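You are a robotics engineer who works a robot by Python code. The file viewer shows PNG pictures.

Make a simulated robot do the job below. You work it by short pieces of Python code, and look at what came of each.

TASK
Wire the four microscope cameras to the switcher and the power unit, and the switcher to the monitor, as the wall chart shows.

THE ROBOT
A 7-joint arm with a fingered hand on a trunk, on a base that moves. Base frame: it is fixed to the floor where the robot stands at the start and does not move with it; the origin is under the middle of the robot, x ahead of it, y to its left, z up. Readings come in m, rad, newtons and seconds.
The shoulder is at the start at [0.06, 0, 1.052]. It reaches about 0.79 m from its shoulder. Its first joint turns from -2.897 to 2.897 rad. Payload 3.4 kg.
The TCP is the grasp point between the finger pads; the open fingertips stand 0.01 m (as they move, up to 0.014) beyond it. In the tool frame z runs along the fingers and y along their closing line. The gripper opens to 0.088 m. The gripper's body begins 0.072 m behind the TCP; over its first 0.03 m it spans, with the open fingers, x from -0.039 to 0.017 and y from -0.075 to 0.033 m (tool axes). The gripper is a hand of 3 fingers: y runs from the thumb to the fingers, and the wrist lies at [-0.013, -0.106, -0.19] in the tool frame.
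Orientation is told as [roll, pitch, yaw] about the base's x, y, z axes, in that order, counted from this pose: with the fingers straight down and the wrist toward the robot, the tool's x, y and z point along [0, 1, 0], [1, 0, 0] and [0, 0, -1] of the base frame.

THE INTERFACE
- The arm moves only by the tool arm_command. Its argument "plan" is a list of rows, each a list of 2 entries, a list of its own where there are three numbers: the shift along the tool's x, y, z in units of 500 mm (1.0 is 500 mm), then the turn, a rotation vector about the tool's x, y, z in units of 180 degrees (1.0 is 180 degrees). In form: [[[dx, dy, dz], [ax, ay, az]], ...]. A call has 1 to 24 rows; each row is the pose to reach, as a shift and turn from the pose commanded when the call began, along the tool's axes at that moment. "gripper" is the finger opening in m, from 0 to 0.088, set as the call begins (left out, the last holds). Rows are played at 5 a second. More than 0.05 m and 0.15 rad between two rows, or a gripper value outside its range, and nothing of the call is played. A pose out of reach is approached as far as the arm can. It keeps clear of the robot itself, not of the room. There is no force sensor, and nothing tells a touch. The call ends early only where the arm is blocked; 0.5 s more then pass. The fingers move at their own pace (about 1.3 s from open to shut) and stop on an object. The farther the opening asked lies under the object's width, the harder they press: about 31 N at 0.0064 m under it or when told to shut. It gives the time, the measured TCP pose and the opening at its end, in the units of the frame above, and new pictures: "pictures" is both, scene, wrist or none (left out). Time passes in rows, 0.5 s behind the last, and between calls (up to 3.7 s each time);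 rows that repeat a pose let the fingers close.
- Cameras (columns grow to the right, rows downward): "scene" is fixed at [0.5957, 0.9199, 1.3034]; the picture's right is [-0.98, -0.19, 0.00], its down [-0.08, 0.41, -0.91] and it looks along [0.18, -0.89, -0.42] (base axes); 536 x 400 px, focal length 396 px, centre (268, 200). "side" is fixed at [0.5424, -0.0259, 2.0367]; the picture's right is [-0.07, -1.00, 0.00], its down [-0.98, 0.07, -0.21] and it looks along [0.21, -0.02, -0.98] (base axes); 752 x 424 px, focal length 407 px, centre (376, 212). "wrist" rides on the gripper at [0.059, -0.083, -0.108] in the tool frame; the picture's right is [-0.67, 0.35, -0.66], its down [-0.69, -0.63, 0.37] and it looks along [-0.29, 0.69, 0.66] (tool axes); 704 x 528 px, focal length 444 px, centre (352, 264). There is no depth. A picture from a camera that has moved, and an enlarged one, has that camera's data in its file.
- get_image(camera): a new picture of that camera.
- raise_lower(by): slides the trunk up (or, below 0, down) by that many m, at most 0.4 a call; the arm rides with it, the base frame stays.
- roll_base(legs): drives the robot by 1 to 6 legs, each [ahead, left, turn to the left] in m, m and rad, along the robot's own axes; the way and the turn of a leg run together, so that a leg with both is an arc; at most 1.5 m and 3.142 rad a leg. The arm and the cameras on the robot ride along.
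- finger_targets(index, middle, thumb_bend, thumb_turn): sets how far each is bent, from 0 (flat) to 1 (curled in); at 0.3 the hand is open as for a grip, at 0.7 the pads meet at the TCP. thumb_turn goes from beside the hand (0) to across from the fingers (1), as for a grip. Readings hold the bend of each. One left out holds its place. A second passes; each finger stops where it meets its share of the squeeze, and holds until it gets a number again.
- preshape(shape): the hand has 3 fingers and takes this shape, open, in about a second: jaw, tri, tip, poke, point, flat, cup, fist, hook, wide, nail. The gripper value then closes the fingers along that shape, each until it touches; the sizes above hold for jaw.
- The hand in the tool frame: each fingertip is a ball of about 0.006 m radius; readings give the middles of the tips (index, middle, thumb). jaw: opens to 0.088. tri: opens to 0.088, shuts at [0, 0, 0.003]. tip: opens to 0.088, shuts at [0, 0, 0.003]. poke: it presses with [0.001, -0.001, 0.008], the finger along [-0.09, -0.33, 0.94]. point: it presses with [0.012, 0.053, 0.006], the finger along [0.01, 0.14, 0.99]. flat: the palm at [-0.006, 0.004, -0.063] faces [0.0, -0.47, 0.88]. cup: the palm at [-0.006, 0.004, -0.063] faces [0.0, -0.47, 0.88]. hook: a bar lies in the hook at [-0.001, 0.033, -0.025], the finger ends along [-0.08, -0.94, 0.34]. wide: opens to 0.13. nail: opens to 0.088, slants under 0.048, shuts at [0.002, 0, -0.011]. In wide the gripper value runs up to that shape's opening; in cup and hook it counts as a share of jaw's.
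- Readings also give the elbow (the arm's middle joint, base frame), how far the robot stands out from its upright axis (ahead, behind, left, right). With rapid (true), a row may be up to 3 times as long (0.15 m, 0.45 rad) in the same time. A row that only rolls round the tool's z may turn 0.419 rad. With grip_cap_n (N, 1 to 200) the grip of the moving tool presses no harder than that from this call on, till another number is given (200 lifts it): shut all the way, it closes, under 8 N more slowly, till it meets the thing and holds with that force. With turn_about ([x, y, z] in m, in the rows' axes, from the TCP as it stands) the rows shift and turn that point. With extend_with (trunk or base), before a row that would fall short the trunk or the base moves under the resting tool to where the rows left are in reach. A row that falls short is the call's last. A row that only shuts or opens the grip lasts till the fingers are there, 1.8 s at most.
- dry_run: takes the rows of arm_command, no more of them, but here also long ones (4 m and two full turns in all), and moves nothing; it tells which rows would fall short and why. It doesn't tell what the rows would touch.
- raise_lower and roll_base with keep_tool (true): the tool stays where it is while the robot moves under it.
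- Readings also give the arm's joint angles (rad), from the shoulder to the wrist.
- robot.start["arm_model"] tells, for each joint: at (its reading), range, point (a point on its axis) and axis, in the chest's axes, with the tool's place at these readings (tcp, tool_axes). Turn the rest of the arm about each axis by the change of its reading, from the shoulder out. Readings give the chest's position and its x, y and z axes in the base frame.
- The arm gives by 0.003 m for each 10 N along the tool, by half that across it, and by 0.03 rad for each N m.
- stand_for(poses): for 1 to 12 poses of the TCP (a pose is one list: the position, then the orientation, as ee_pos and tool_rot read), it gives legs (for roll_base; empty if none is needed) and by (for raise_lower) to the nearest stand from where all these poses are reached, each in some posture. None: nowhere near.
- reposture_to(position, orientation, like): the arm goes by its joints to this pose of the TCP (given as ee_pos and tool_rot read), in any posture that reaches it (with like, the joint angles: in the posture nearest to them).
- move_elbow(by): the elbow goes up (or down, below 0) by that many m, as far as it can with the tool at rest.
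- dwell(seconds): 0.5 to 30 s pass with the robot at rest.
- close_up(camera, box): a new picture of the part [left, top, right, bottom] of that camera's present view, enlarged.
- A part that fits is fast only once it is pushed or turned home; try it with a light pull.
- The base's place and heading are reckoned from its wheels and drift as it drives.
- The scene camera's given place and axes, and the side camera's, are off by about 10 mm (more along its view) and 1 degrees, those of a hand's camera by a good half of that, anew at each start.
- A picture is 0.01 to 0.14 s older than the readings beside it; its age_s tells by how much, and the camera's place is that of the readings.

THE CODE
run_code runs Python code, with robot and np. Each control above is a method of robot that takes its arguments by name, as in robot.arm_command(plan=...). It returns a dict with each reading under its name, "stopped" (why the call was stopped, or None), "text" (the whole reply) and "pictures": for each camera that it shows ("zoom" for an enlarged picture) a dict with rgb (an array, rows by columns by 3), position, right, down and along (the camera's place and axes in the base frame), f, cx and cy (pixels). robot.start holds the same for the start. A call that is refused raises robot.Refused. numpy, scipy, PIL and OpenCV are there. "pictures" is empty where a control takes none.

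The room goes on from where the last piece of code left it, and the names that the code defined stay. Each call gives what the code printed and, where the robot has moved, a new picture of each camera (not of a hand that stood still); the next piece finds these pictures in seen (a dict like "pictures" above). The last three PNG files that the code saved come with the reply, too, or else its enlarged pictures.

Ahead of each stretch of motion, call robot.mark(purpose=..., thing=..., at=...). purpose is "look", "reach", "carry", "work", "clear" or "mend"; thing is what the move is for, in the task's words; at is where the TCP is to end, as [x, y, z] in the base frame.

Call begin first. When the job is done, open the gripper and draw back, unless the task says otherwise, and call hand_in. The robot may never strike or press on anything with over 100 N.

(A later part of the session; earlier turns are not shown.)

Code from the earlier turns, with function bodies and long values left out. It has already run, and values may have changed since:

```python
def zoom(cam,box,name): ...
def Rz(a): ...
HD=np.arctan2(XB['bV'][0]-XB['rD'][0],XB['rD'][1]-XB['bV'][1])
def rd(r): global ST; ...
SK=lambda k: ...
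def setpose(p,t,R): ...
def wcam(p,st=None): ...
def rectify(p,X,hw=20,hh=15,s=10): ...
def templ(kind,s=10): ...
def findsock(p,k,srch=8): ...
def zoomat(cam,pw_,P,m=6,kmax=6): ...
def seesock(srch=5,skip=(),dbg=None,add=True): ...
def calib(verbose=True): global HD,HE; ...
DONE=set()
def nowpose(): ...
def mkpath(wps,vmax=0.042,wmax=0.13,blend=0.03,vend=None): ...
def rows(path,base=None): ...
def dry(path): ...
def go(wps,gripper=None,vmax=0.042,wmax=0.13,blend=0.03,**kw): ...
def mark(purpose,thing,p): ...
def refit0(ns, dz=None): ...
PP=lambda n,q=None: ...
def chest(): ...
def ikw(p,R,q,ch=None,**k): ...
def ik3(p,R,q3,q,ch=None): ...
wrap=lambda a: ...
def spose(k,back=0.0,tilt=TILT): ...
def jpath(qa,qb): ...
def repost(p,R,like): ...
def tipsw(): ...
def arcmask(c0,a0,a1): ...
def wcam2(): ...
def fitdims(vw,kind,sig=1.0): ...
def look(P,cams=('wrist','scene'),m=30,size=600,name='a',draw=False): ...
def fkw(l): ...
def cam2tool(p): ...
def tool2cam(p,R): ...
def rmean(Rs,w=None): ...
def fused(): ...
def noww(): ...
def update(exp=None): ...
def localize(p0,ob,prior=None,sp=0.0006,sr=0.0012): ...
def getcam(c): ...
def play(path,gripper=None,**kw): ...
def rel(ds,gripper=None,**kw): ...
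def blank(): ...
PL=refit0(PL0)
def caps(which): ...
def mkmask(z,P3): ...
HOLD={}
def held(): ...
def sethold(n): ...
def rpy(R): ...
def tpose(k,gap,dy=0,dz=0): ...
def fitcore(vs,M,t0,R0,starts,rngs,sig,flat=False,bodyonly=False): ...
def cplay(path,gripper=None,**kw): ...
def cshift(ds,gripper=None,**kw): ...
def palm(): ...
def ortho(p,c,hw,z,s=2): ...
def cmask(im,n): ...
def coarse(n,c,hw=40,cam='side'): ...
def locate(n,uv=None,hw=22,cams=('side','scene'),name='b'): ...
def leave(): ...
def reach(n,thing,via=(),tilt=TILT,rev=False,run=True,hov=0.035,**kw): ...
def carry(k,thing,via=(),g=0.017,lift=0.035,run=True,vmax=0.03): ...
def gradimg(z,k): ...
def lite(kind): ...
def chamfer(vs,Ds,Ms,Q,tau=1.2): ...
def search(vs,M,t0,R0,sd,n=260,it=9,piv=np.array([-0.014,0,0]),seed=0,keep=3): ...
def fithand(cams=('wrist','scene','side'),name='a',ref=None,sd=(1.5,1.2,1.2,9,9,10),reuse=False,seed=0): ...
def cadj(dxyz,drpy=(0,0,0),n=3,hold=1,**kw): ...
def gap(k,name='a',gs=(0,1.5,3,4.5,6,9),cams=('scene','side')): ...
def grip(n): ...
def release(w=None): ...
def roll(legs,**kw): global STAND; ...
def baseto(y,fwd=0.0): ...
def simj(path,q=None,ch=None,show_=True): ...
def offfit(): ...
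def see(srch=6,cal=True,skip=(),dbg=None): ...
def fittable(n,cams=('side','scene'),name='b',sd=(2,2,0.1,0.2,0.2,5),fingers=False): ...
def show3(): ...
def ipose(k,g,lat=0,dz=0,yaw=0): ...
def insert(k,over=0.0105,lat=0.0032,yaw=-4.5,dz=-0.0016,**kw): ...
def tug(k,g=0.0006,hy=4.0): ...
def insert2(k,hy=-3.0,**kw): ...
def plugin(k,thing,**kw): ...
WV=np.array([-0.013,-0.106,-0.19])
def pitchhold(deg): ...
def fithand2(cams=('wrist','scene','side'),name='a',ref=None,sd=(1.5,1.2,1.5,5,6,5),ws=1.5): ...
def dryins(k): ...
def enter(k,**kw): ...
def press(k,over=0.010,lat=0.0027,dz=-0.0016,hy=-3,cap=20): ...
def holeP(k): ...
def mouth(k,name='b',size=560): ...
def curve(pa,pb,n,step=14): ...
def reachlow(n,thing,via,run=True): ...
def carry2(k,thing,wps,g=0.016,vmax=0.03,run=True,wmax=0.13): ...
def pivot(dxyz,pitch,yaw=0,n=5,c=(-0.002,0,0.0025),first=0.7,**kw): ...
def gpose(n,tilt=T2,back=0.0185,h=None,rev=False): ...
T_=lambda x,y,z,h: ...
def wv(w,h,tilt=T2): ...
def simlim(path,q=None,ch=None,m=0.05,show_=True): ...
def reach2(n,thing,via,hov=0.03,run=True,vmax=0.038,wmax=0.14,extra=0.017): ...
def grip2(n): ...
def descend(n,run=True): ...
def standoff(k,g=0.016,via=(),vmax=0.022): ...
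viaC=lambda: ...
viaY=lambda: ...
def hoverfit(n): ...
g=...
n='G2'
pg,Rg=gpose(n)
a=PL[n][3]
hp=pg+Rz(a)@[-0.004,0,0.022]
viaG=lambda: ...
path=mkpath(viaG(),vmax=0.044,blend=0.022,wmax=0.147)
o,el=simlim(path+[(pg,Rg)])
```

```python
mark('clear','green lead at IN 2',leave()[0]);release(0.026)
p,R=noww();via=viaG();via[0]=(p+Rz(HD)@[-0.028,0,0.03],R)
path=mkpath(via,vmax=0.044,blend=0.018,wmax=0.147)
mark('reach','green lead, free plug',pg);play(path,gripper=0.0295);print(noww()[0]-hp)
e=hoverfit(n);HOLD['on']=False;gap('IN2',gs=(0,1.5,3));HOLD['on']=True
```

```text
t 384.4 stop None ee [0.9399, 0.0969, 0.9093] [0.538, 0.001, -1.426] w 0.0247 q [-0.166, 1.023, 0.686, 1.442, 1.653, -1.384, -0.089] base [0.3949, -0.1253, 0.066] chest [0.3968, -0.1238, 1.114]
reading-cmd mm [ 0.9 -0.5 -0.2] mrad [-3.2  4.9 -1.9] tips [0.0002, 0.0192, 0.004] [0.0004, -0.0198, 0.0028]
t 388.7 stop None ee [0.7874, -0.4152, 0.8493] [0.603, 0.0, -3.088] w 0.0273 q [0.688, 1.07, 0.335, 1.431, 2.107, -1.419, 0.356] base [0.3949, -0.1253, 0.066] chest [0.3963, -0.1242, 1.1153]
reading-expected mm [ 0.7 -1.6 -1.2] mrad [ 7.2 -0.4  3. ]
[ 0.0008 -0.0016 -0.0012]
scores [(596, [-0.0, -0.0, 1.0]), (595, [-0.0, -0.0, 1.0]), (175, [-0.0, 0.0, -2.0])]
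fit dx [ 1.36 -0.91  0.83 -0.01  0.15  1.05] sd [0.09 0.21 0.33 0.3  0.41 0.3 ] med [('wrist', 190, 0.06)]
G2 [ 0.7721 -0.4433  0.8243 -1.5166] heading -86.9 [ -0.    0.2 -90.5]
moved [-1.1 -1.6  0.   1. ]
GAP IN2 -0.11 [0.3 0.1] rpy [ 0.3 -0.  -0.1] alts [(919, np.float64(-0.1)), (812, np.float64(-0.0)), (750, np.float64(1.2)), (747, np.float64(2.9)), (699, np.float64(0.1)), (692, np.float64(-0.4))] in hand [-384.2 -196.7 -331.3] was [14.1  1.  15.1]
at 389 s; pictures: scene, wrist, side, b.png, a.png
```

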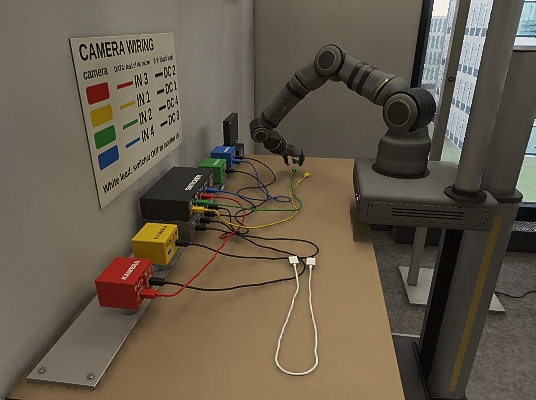

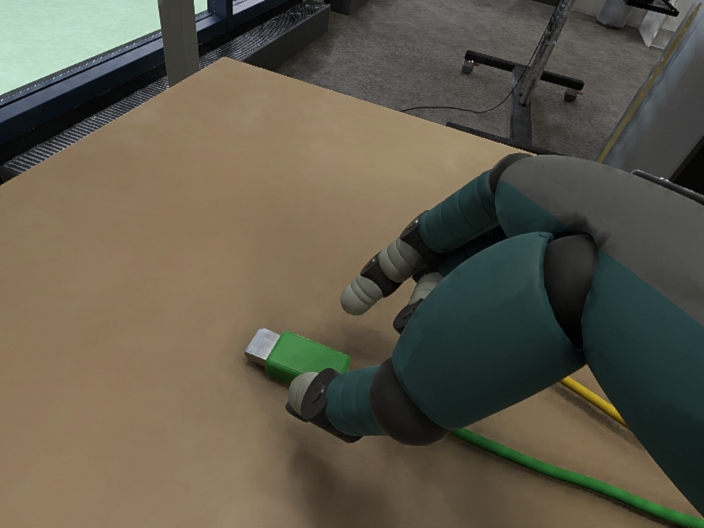

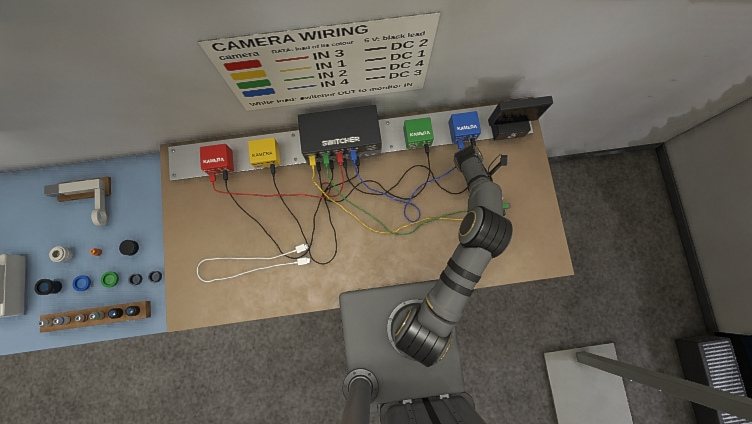

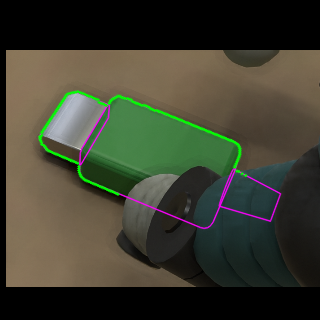

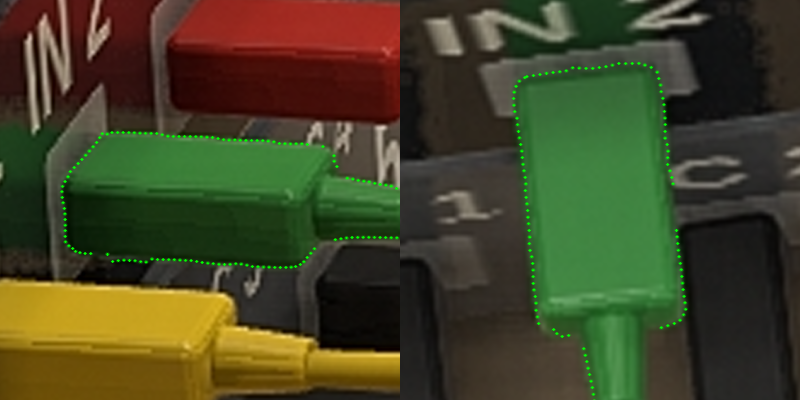

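```python
descend(n);grip2(n);p,R=noww()
wps=[(p+[0.002,0.002,0.02],R),T_(0.80,-0.39,0.882,-0.9),T_(0.835,-0.29,0.903,-0.35),T_(0.855,-0.20,0.905,-0.05),T_(0.875,-0.173,0.897,0.05)]
path=mkpath(wps,vmax=0.03,blend=0.018,wmax=0.14);o,el=simlim(path);print(o[::4].round(2));d=dry(path);print(len(path),d[:60])
if d.startswith('every') and ST['width']>0.004:
    mark('carry','green lead to the green camera DATA',tpose('gD',0)[0]);play(path);zoom('scene',[190,140,370,275],'c');see(8);fithand2(sd=(1.5,1.5,1.5,8,12,10))
```

```text
t 389.7 stop None ee [0.7849, -0.4183, 0.8303] [0.614, 0.004, -3.077] w 0.0273 q [0.681, 1.117, 0.319, 1.417, 2.084, -1.389, 0.38] base [0.3949, -0.1253, 0.066] chest [0.3962, -0.124, 1.1153]
reading-expected mm [-0.1  1.2  1.9] mrad [-3.3 -3.  -5. ]
off [-0.1  1.1  1.9]
t 391.0 stop None ee [0.7851, -0.4173, 0.8302] [0.616, 0.004, -3.077] w 0.0102 q [0.679, 1.121, 0.319, 1.412, 2.084, -1.389, 0.38] base [0.3949, -0.1253, 0.066] chest [0.3963, -0.124, 1.1152]
reading-expected mm [ 0.4  0.4 -0.4] mrad [-1.1 -0.3  0.1]
tips [[0.0016, 0.0115, 0.0039], [-0.0073, -0.0029, -0.0421], [0.0011, -0.0128, 0.0015]] [14.3 -1.  17.7]
q end [ 0.41  0.62  0.52  2.22  1.26 -0.96  0.28] elbow end [ 0.61 -0.17  1.31] min z 1.209 max err 0.0 max dq 0.11
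[[ 0.68  1.08  0.33  1.44  2.09 -1.4   0.37]
 [ 0.66  0.82  0.35  1.83  1.81 -1.17  0.29]
 [ 0.58  0.61  0.42  2.16  1.49 -0.99  0.29]
 [ 0.45  0.57  0.52  2.27  1.31 -0.96  0.3 ]]
15 every row is in reach
fingertips at the last pose, as now be
t 395.5 stop None ee [0.8857, -0.1672, 0.8954] [0.608, 0.004, -1.505] w 0.0094 q [0.401, 0.609, 0.511, 2.229, 1.265, -0.944, 0.283] base [0.3949, -0.1253, 0.066] chest [0.3969, -0.1245, 1.1145]
reading-expected mm [-1.4  0.5 -1.8] mrad [4.2 3.1 2. ]
gD(0.3,-0.7|0.95,1.14) MON(0.4,-0.8|0.96,1.12)
OFF [-10.3  -4.5 -15. ] chi2 10/32
loc d [ 0.33  1.01 -1.01  0.4   0.29  1.56] chi2 4.3/4
scores [(692, [1.0, -1.0, -1.0]), (677, [1.0, -1.0, -1.0])]
fit dx [ 1.32  0.24 -0.35  2.06 -0.46 -1.06] sd [0.08 0.13 0.19 0.7  0.51 0.37] med [('wrist', 175, 0.03)]
scores [1307, 1307, 1307] hand shift [ 0.23 -0.34 -0.41] med [('wrist', 177, 0.03), ('scene', 69, 0.08), ('side', 71, 0.06)]
in hand [14.6 -1.  16. ] plug rpy [ 2.7 -1.2 -0.8]
at 396 s; pictures: scene, wrist, side, c.png, a.png
```

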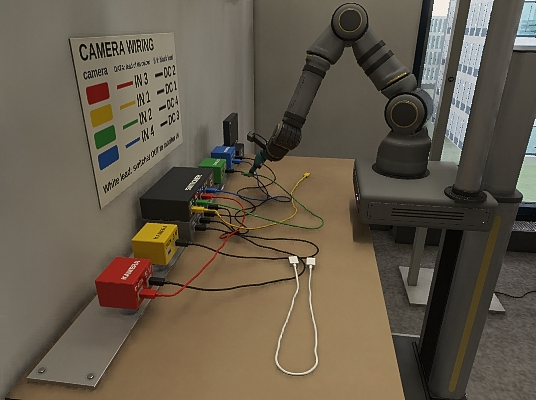

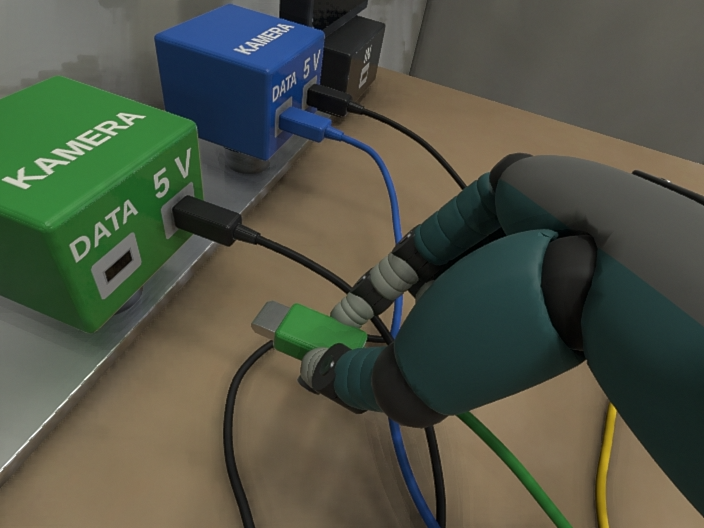

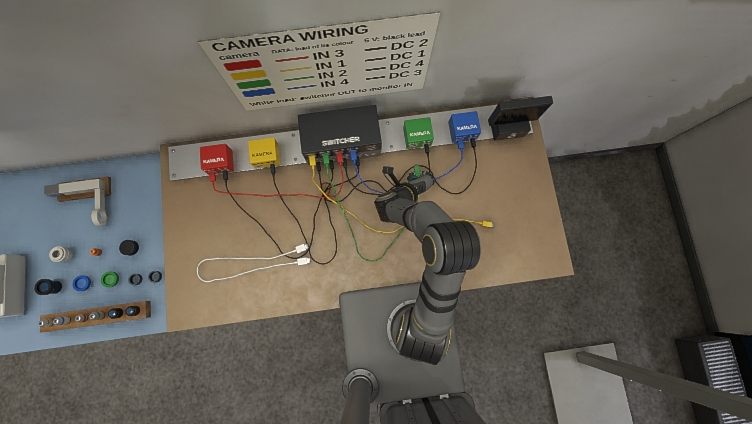

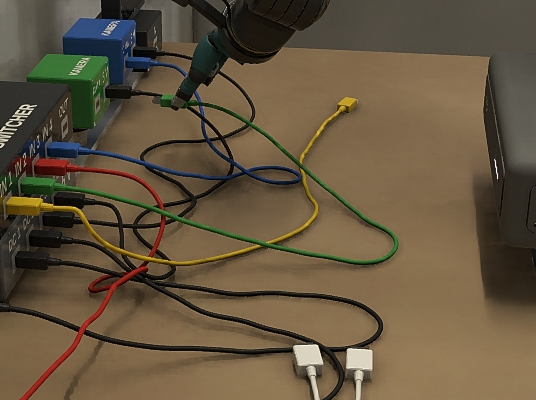

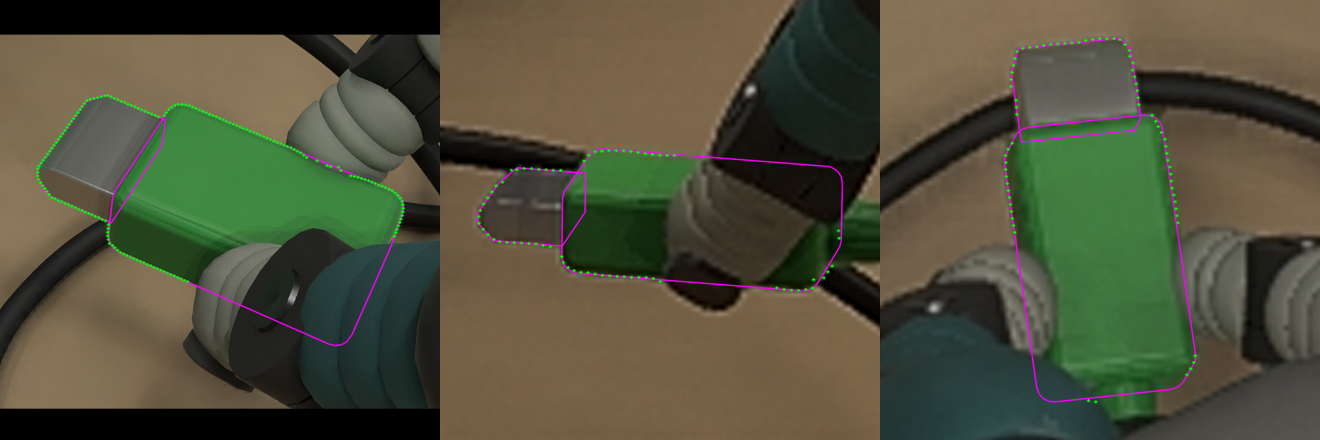

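```python
standoff('gD')
```

```text
q end [ 0.34  0.76  0.48  1.98  1.31 -0.98  0.12] elbow end [ 0.64 -0.16  1.28] min z 1.282 max err 0.0 max dq 0.07
5 every row is in reach
fingerti every row is in reach
fingertips at the last pose, as now be
t 397.0 stop None ee [0.9387, -0.1655, 0.8866] [0.588, -0.042, -1.491] w 0.0094 q [0.339, 0.754, 0.471, 1.984, 1.312, -0.972, 0.117] base [0.3949, -0.1253, 0.066] chest [0.397, -0.1245, 1.1145]
reading-expected mm [-0.3 -0.4  0.9] mrad [-0.1 -1.1 -2.4]
gD(-1.5,-2.6|0.96,1.10)
OFF [-10.4  -4.4 -15.2] chi2 11/34
loc d [ 0.2   0.61 -0.35  0.01  0.05  0.1 ] chi2 0.9/2
scores [(600, [-1.0, -1.0, 1.0]), (597, [-0.0, -1.0, 1.0])]
fit dx [ 0.19 -0.43 -0.51 -1.02 -0.62  0.26] sd [0.08 0.14 0.19 0.75 0.52 0.39] med [('wrist', 177, 0.02)]
scores [1071, 1071, 1071] hand shift [-0.48  0.33  0.49] med [('wrist', 180, 0.02), ('scene', 65, 0.12), ('side', 59, 0.09)]
in hand [14.6 -0.7 16.4] plug rpy [-0.7 -0.4 -0. ]
front rel socket (in,left,up) mm [-16.33   0.47   0.23] tip [-7.03  0.46  0.3 ]
at 397 s; pictures: scene, wrist, side, a.png
```

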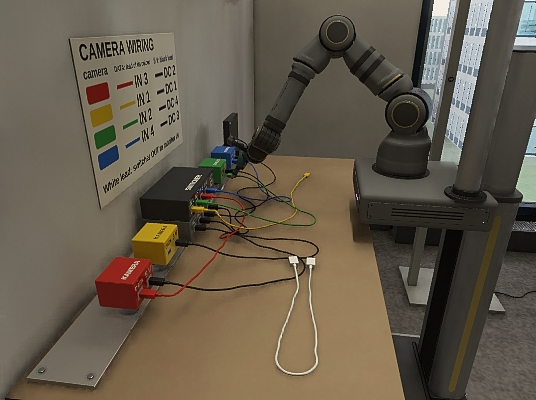

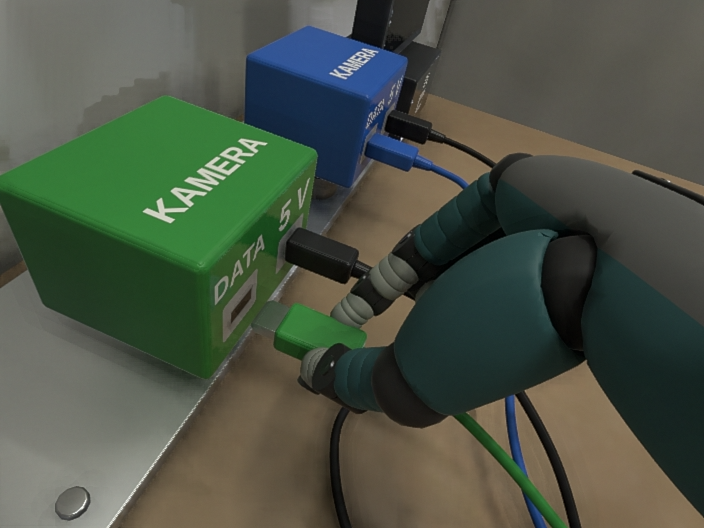

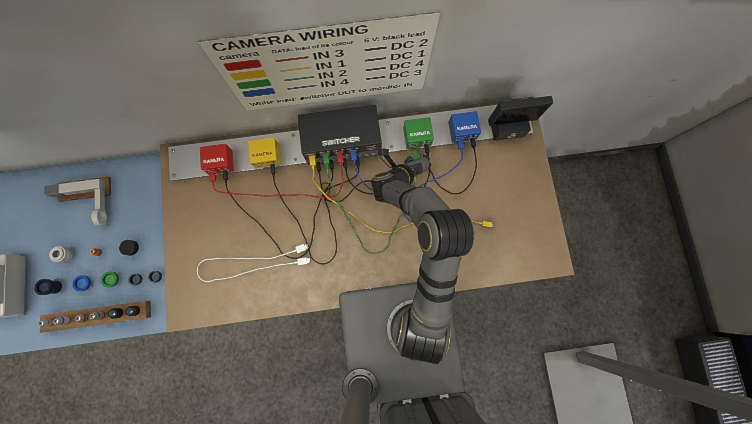

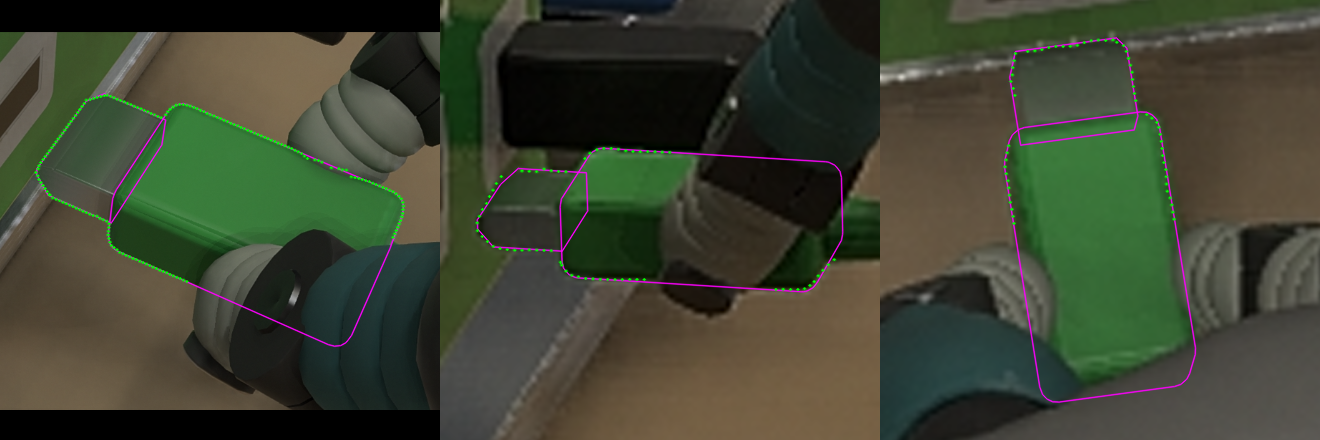

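```python
plugin('gD','green lead into the green camera DATA',dz=-0.002,lat=0.0022,gripper=0.0,grip_cap_n=20)
```

```text
t 399.5 stop None ee [0.9616, -0.164, 0.8869] [0.583, -0.036, -1.547] w 0.008 q [0.307, 0.826, 0.473, 1.84, 1.405, -1.007, 0.037] base [0.3949, -0.1253, 0.066] chest [0.3953, -0.1236, 1.1145]
reading-cmd mm [-5.  -2.6  2.1] mrad [-6.  -1.7 -1.3] tips [0.0011, 0.009, 0.0032] [-0.0018, -0.0102, 0.0015]
GAP gD 0.02 [0. 0.] rpy [ 0.6  0.5 -0.2] alts [(362, np.float64(0.0)), (324, np.float64(0.1)), (317, np.float64(0.7)), (283, np.float64(0.8)), (245, np.float64(0.7)), (243, np.float64(0.1))] in hand [ 9.9 -1.8 13.4] was [14.6 -0.7 16.4]
t 401.0 stop None ee [0.9568, -0.165, 0.8857] [0.576, -0.031, -1.42] w 0.0075 q [0.374, 0.773, 0.485, 1.941, 1.267, -0.916, 0.049] base [0.3951, -0.1253, 0.066] chest [0.3971, -0.1239, 1.1138]
reading-cmd mm [ 1.3 -0.8 -0.6] mrad [-0.9  3.3  4.3] tips [0.0016, 0.0081, 0.0029] [0.004, -0.0118, 0.001]
GAP gD 0.22 [0.4 0.3] rpy [1.3 2.6 0.1] alts [(399, np.float64(0.2)), (384, np.float64(0.4)), (340, np.float64(0.5)), (287, np.float64(0.1)), (280, np.float64(0.7)), (276, np.float64(0.5))] in hand [14.4 -0.8 15.1] was [14.6 -0.7 16.4]
DONE gD
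at 401 s; pictures: scene, wrist, side, a.png
```

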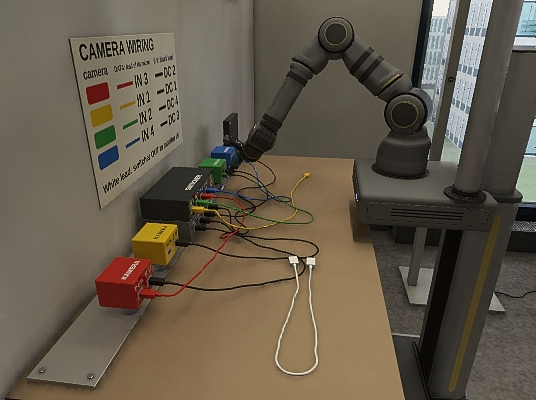

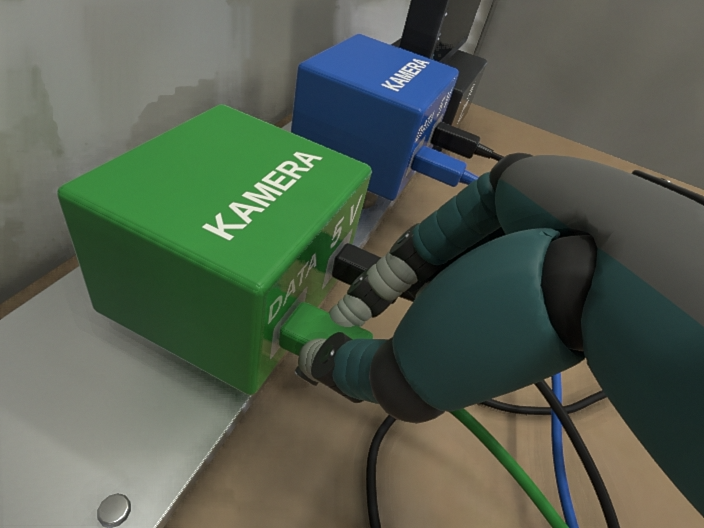

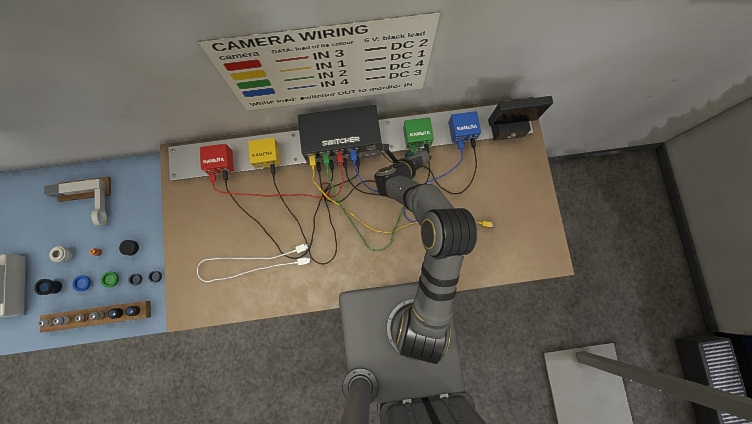

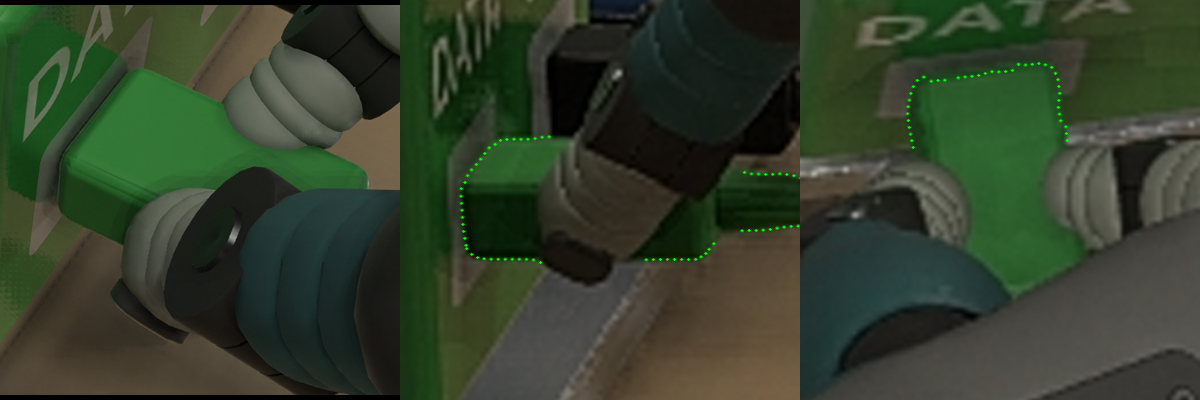

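```python
locate('Y2',uv=(487,224),name='c')
n='Y2';pg,Rg=gpose(n);a=PL[n][3];hp=pg+Rz(a)@[-0.004,0,0.022];print((pg+Rg@WV).round(3))
mark('clear','green lead at the green camera',leave()[0]);release(0.026)
p,R=noww();via=[(p+Rz(HD)@[-0.028,0,0.03],R),T_(0.85,-0.22,0.93,-0.5),T_(0.77,-0.31,0.895,-1.3),(hp,Rg)]
path=mkpath(via,vmax=0.04,blend=0.018,wmax=0.147);o,el=simlim(path+[(pg,Rg)]);d=dry(path);print(len(path),d[:30])
if d.startswith('every'):
    mark('reach','yellow lead, free plug',pg);play(path,gripper=0.0295);print(noww()[0]-hp);e=hoverfit(n);HOLD['on']=False;gap('gD',gs=(0,1.5,3));HOLD['on']=True
```

```text
coarse Y2 0.93 [ 0.7169 -0.3857  0.8234 -1.8326] -105.0
scores [(586, [0.0, 0.0, -0.0]), (585, [0.0, 0.0, -0.0]), (577, [0.0, 0.0, 0.0])]
fit dx [ 0.11  0.2   0.14  0.02  0.13 -0.45] sd [0.18 0.1  0.21 0.3  0.38 0.34] med [('side', 99, 0.12), ('scene', 55, 0.1)]
Y2 [ 0.717  -0.3858  0.8236 -1.8404] heading -105.4 [   0.     0.1 -109. ]
[ 0.855 -0.278  0.976]
t 402.6 stop None ee [0.9561, -0.1654, 0.8869] [0.58, -0.031, -1.424] w 0.0266 q [0.375, 0.77, 0.485, 1.946, 1.267, -0.916, 0.051] base [0.3949, -0.1253, 0.066] chest [0.3967, -0.1237, 1.1142]
reading-cmd mm [ 0.  -1.6  0.5] mrad [-1.8  1.1  1.3] tips [-0.0005, 0.0189, 0.0029] [-0.0002, -0.0201, 0.0025]
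q end [ 0.67  1.07  0.32  1.53  2.33 -1.44  0.61] elbow end [ 0.65 -0.25  1.21] min z 1.211 max err 0.0 max dq 0.11
17 every row is in reach
fingerti
t 406.6 stop None ee [0.7379, -0.3594, 0.851] [0.617, 0.004, 2.887] w 0.0291 q [0.665, 1.002, 0.323, 1.566, 2.349, -1.464, 0.602] base [0.3949, -0.1253, 0.066] chest [0.3967, -0.1241, 1.114]
reading-expected mm [ 0.3 -0.5  0.3] mrad [-6.6 -0.8  0.1]
[ 0.0003 -0.0005  0.0003]
scores [(776, [-0.0, 0.0, 0.0]), (770, [-0.0, 0.0, 0.0]), (471, [-0.0, 3.0, -1.0])]
fit dx [ 1.02 -0.56  0.4  -0.01  0.05  0.51] sd [0.07 0.14 0.25 0.3  0.29 0.17] med [('wrist', 193, 0.07)]
Y2 [ 0.7163 -0.3866  0.8239 -1.8314] heading -104.9 [  -0.     0.  -108.5]
moved [-0.9 -0.9  0.   0.5]
GAP gD -0.09 [0.1 0. ] rpy [ 2.1  2.  -0. ] alts [(1010, np.float64(-0.1)), (1003, np.float64(-0.1)), (749, np.float64(1.0)), (746, np.float64(0.9)), (743, np.float64(-0.3)), (656, np.float64(-0.5))] in hand [-188.2 -181.6 -169.7] was [14.6 -0.7 16.4]
at 407 s; pictures: scene, wrist, side, c.png, b.png, a.png
```

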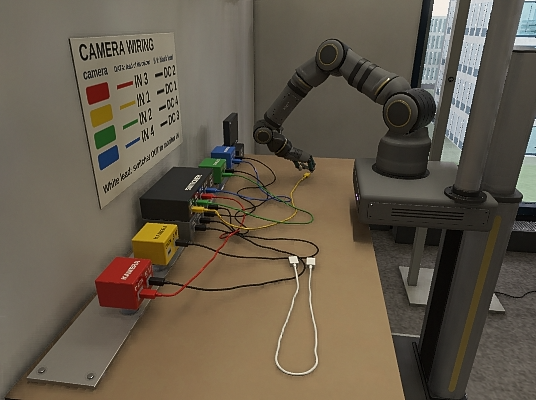

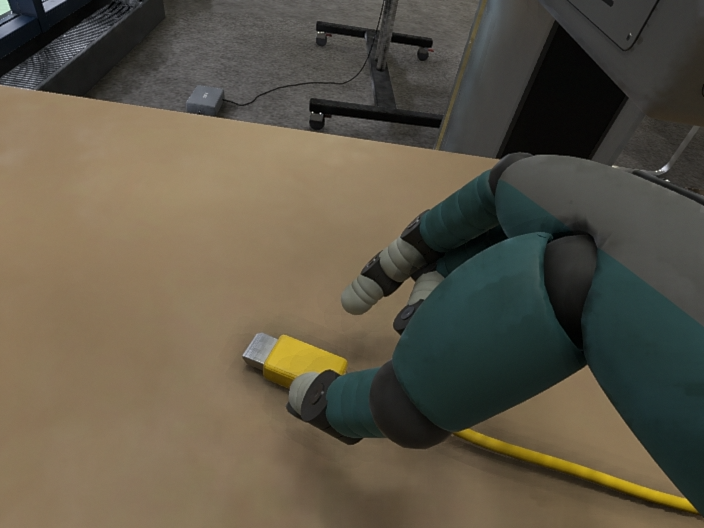

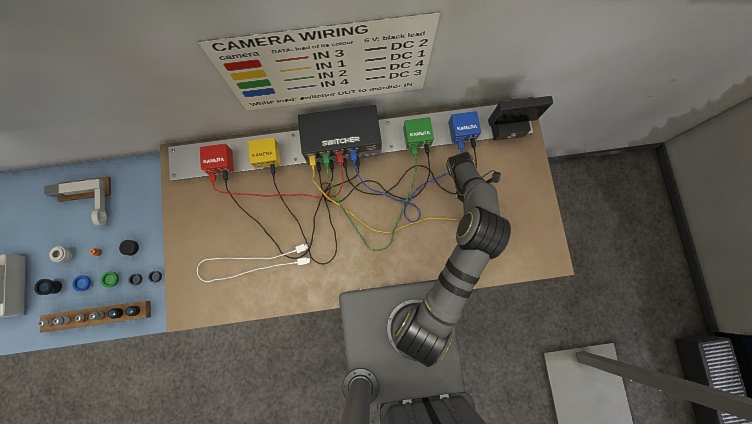

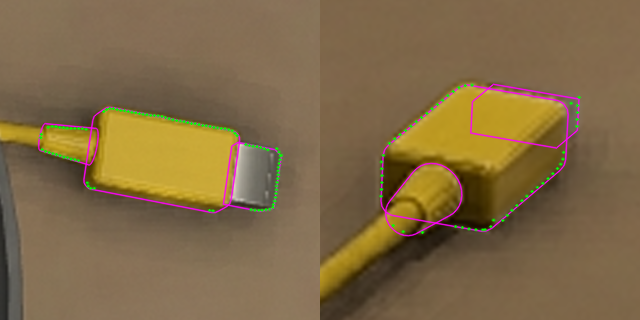

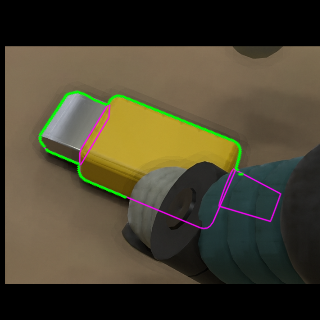

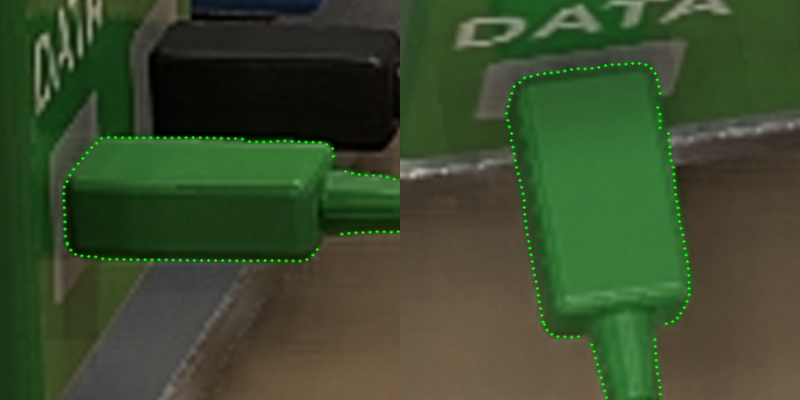

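```python
descend(n);grip2(n);p,R=noww()
wps=[(p+[-0.003,0.002,0.016],R),T_(0.665,-0.28,0.858,-2.3)]
path=mkpath(wps,vmax=0.03,blend=0.015,wmax=0.14);o,el=simlim(path);d=dry(path);print(len(path),d[:60])
if d.startswith('every') and ST['width']>0.004:
    mark('carry','yellow lead to the yellow camera DATA',tpose('yD',0)[0]);play(path)
    r=roll(baseto(0.07,0.0));print(noww()[0],r['stopped']);zoom('scene',[190,140,370,275],'c');zoom('side',[290,150,470,290],'d')
```

```text
t 407.7 stop None ee [0.7355, -0.363, 0.8297] [0.611, 0.001, 2.895] w 0.0299 q [0.663, 1.058, 0.309, 1.539, 2.328, -1.433, 0.604] base [0.3949, -0.1253, 0.066] chest [0.3964, -0.1239, 1.1141]
reading-expected mm [0.6 0.7 1.7] mrad [-0.3 -0.4 -0.1]
off [0.2 0.3 0.7]
t 409.0 stop None ee [0.735, -0.3629, 0.83] [0.611, -0.001, 2.895] w 0.0091 q [0.663, 1.058, 0.309, 1.539, 2.33, -1.435, 0.604] base [0.3949, -0.1253, 0.066] chest [0.3962, -0.1239, 1.114]
reading-expected mm [-0.1  0.6  1.3] mrad [ 0.4  1.7 -0.7]
tips [[0.0, 0.0097, 0.0042], [-0.0085, -0.0027, -0.0402], [0.0017, -0.0144, 0.0027]] [14.1 -1.  16.7]
q end [ 0.73  0.91  0.38  1.76  2.68 -1.44  0.93] elbow end [ 0.63 -0.25  1.25] min z 1.222 max err 0.0 max dq 0.09
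6 every row is in reach
fingertips at the last pose, as now be
t 410.9 stop None ee [0.6788, -0.2778, 0.8583] [0.611, 0.001, 2.422] w 0.0106 q [0.764, 0.918, 0.412, 1.758, 2.653, -1.449, 0.946] base [0.3949, -0.1253, 0.066] chest [0.3966, -0.1241, 1.1143]
reading-expected mm [-0.2 -0.1 -0.2] mrad [-0.5 -0.1 -4.6]
t 412.8 stop None ee [0.6233, -0.0844, 0.8579] [0.611, 0.001, 2.422] w 0.0095 q [0.763, 0.92, 0.412, 1.758, 2.653, -1.447, 0.946] base [0.344, 0.0669, 0.068] chest [0.3425, 0.0695, 1.1143]
[ 0.6126 -0.0859  0.8576] None
at 413 s; pictures: scene, wrist, side, c.png, d.png
```

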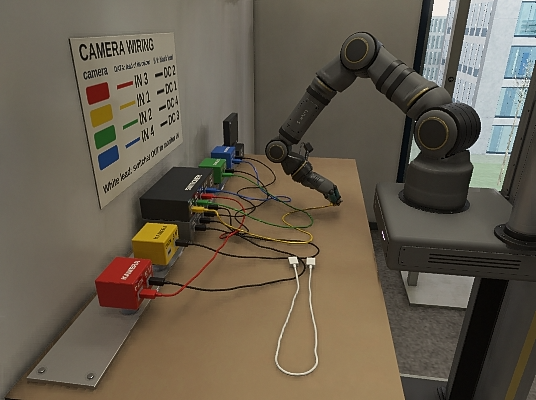

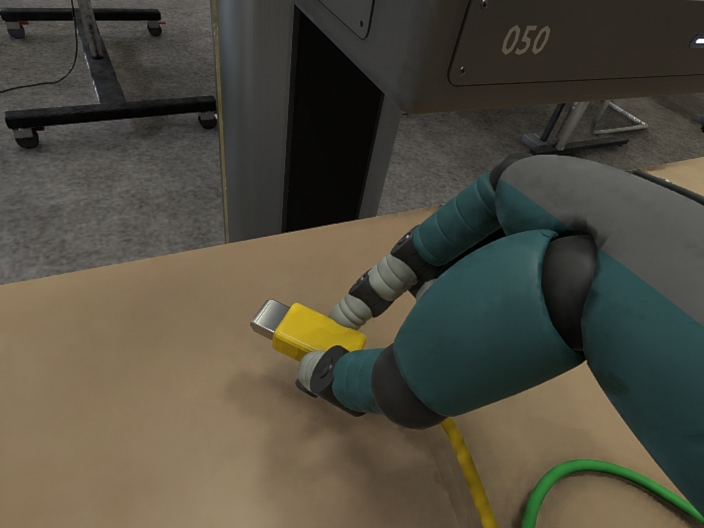

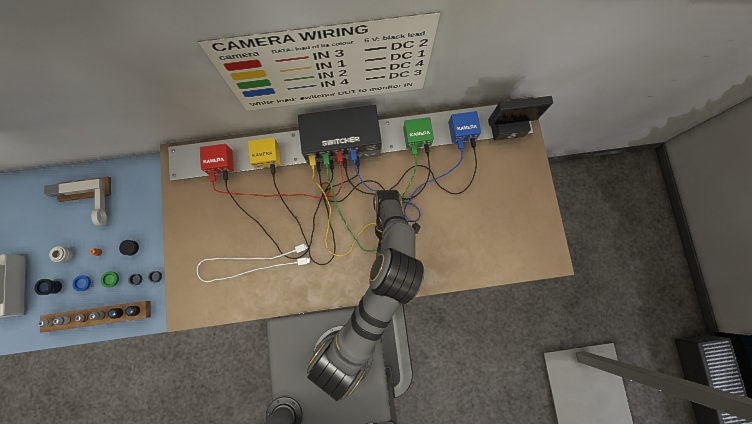

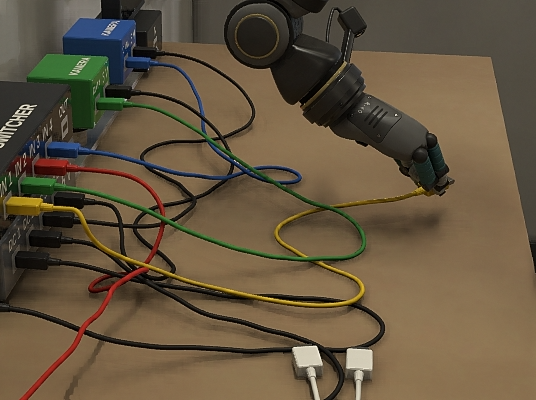

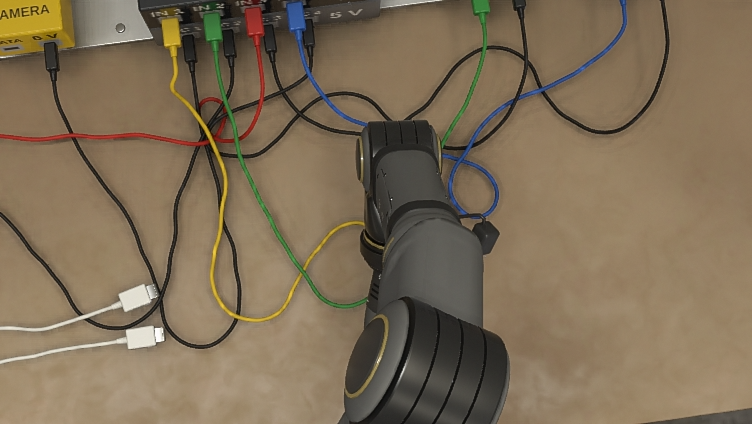

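```python
wps=[T_(0.603,0.0,0.86,-2.3),T_(0.612,0.08,0.872,-2.1),T_(0.675,0.155,0.897,-1.6),T_(0.755,0.215,0.908,-0.9),T_(0.81,0.27,0.91,-0.25),T_(0.84,0.288,0.905,0.04)]
path=mkpath(wps,vmax=0.028,blend=0.02,wmax=0.14);o,el=simlim(path);print(o[::4].round(2));d=dry(path);print(len(path),d[:60])
if d.startswith('every'):
    play(path);zoom('side',[220,140,450,280],'d');zoom('scene',[140,170,340,320],'c');see(12);see();fithand2(sd=(1.5,1.5,1.5,8,12,10))
```

```text
q end [-0.21  1.    0.69  1.56  1.66 -1.46  0.15] elbow end [0.61 0.16 1.23] min z 1.217 max err 0.0 max dq 0.1
[[ 0.75  0.91  0.42  1.79  2.67 -1.43  0.97]
 [ 0.57  0.87  0.55  1.93  2.76 -1.37  1.18]
 [ 0.23  0.95  0.68  1.74  2.67 -1.56  1.18]
 [-0.05  1.05  0.71  1.48  2.39 -1.77  0.91]
 [-0.2   1.06  0.71  1.43  2.07 -1.76  0.54]
 [-0.22  1.01  0.7   1.53  1.75 -1.54  0.22]]
23 every row is in reach
fingertips at the last pose, as now be
t 419.2 stop None ee [0.8447, 0.2934, 0.904] [0.61, -0.001, -1.518] w 0.0096 q [-0.187, 1.016, 0.728, 1.562, 1.639, -1.48, 0.148] base [0.344, 0.0667, 0.068] chest [0.3427, 0.0704, 1.1146]
reading-expected mm [-1.1  0.3 -0.8] mrad [-0.9  2.3 -2.6]
yD(-2.8,-1.2|0.95,1.15) OUT(-8.2,-1.9|0.94,1.11)
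OFF [-11.8  -6.3 -17.3] chi2 0/4
loc d [-0.85 -0.02 -0.37  0.33  0.2  -1.17] chi2 1.9/4
yD(0.0,-0.1|0.94,1.16) OUT(-0.1,-0.2|0.94,1.16)
OFF [-11.8  -6.3 -17.4] chi2 0/8
loc d [ 0.    0.01 -0.    0.02 -0.   -0.02] chi2 0.0/4
scores [(731, [1.0, -6.0, 1.0]), (687, [-2.0, -5.0, -0.0])]
fit dx [ 1.15  0.52 -0.73  1.55 -6.95  1.84] sd [0.07 0.23 0.35 1.16 0.49 0.29] med [('wrist', 186, 0.02)]
scores [1479, 1479, 1479] hand shift [ 0.49 -0.56 -0.68] med [('wrist', 185, 0.02), ('scene', 108, 0.04), ('side', 72, 0.12)]
in hand [15.1 -2.  14.8] plug rpy [ 2.1 -6.6  0.2]
at 419 s; pictures: scene, wrist, side, d.png, c.png, a.png
```

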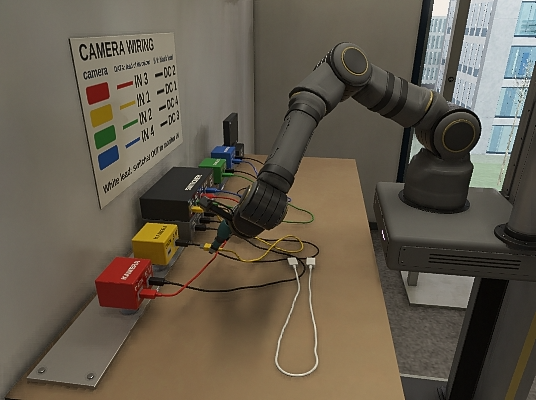

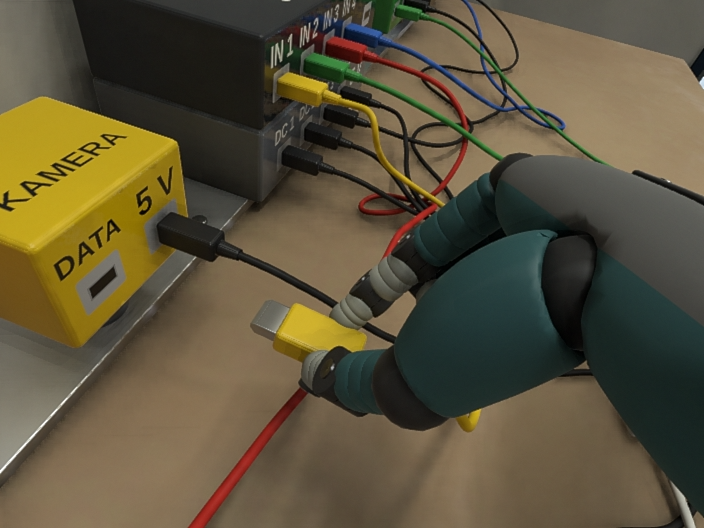

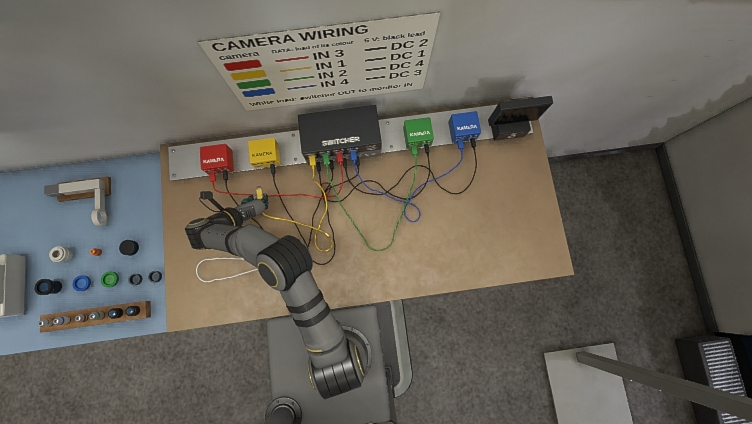

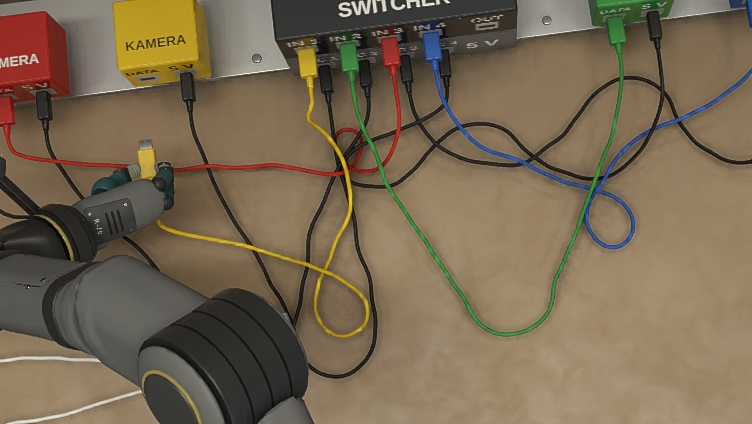

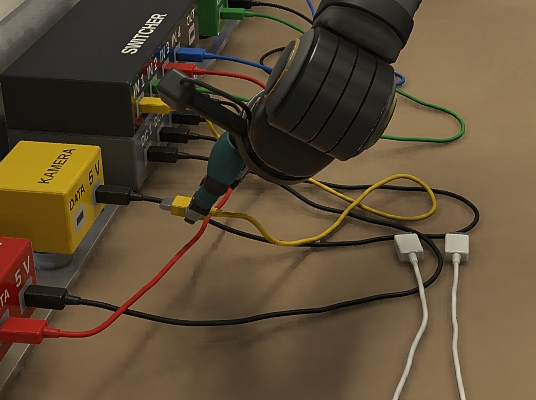

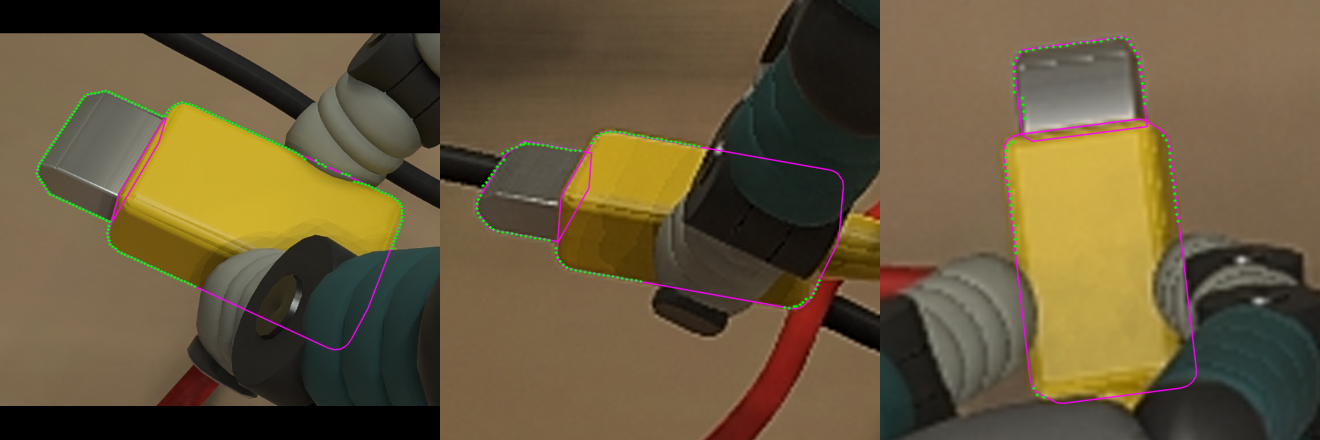

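```python
standoff('yD')
```

```text
q end [-0.25  1.22  0.69  1.13  1.65 -1.5  -0.19] elbow end [0.63 0.17 1.18] min z 1.18 max err 0.0 max dq 0.14
5 every row is in reach
fingerti every row is in reach
fingertips at the last pose, as now be
t 420.8 stop None ee [0.9064, 0.2964, 0.8878] [0.494, -0.038, -1.519] w 0.0096 q [-0.253, 1.22, 0.681, 1.117, 1.658, -1.499, -0.197] base [0.344, 0.0667, 0.068] chest [0.3428, 0.0705, 1.1146]
reading-expected mm [0.5 1.4 1.3] mrad [1.1 1.8 2.3]
yD(-0.0,-0.4|0.93,1.18)
OFF [-11.8  -6.3 -17.3] chi2 0/10
loc d [ 0.18  0.83 -0.54  0.02  0.08  0.13] chi2 1.6/2
scores [(608, [-1.0, -0.0, 0.0]), (601, [-1.0, 0.0, 0.0])]
fit dx [ 0.03 -0.37 -0.47 -0.68 -0.19  0.52] sd [0.04 0.25 0.36 1.28 0.5  0.33] med [('wrist', 183, 0.03)]
scores [1182, 1181, 1178] hand shift [-0.02 -0.09  0.3 ] med [('wrist', 185, 0.03), ('scene', 95, 0.08), ('side', 56, 0.09)]
in hand [15.  -1.9 15.1] plug rpy [-0.2 -0.1  0.6]
front rel socket (in,left,up) mm [-15.64   1.23  -0.02] tip [-6.34  1.33 -0.  ]
at 421 s; pictures: scene, wrist, side, a.png
```

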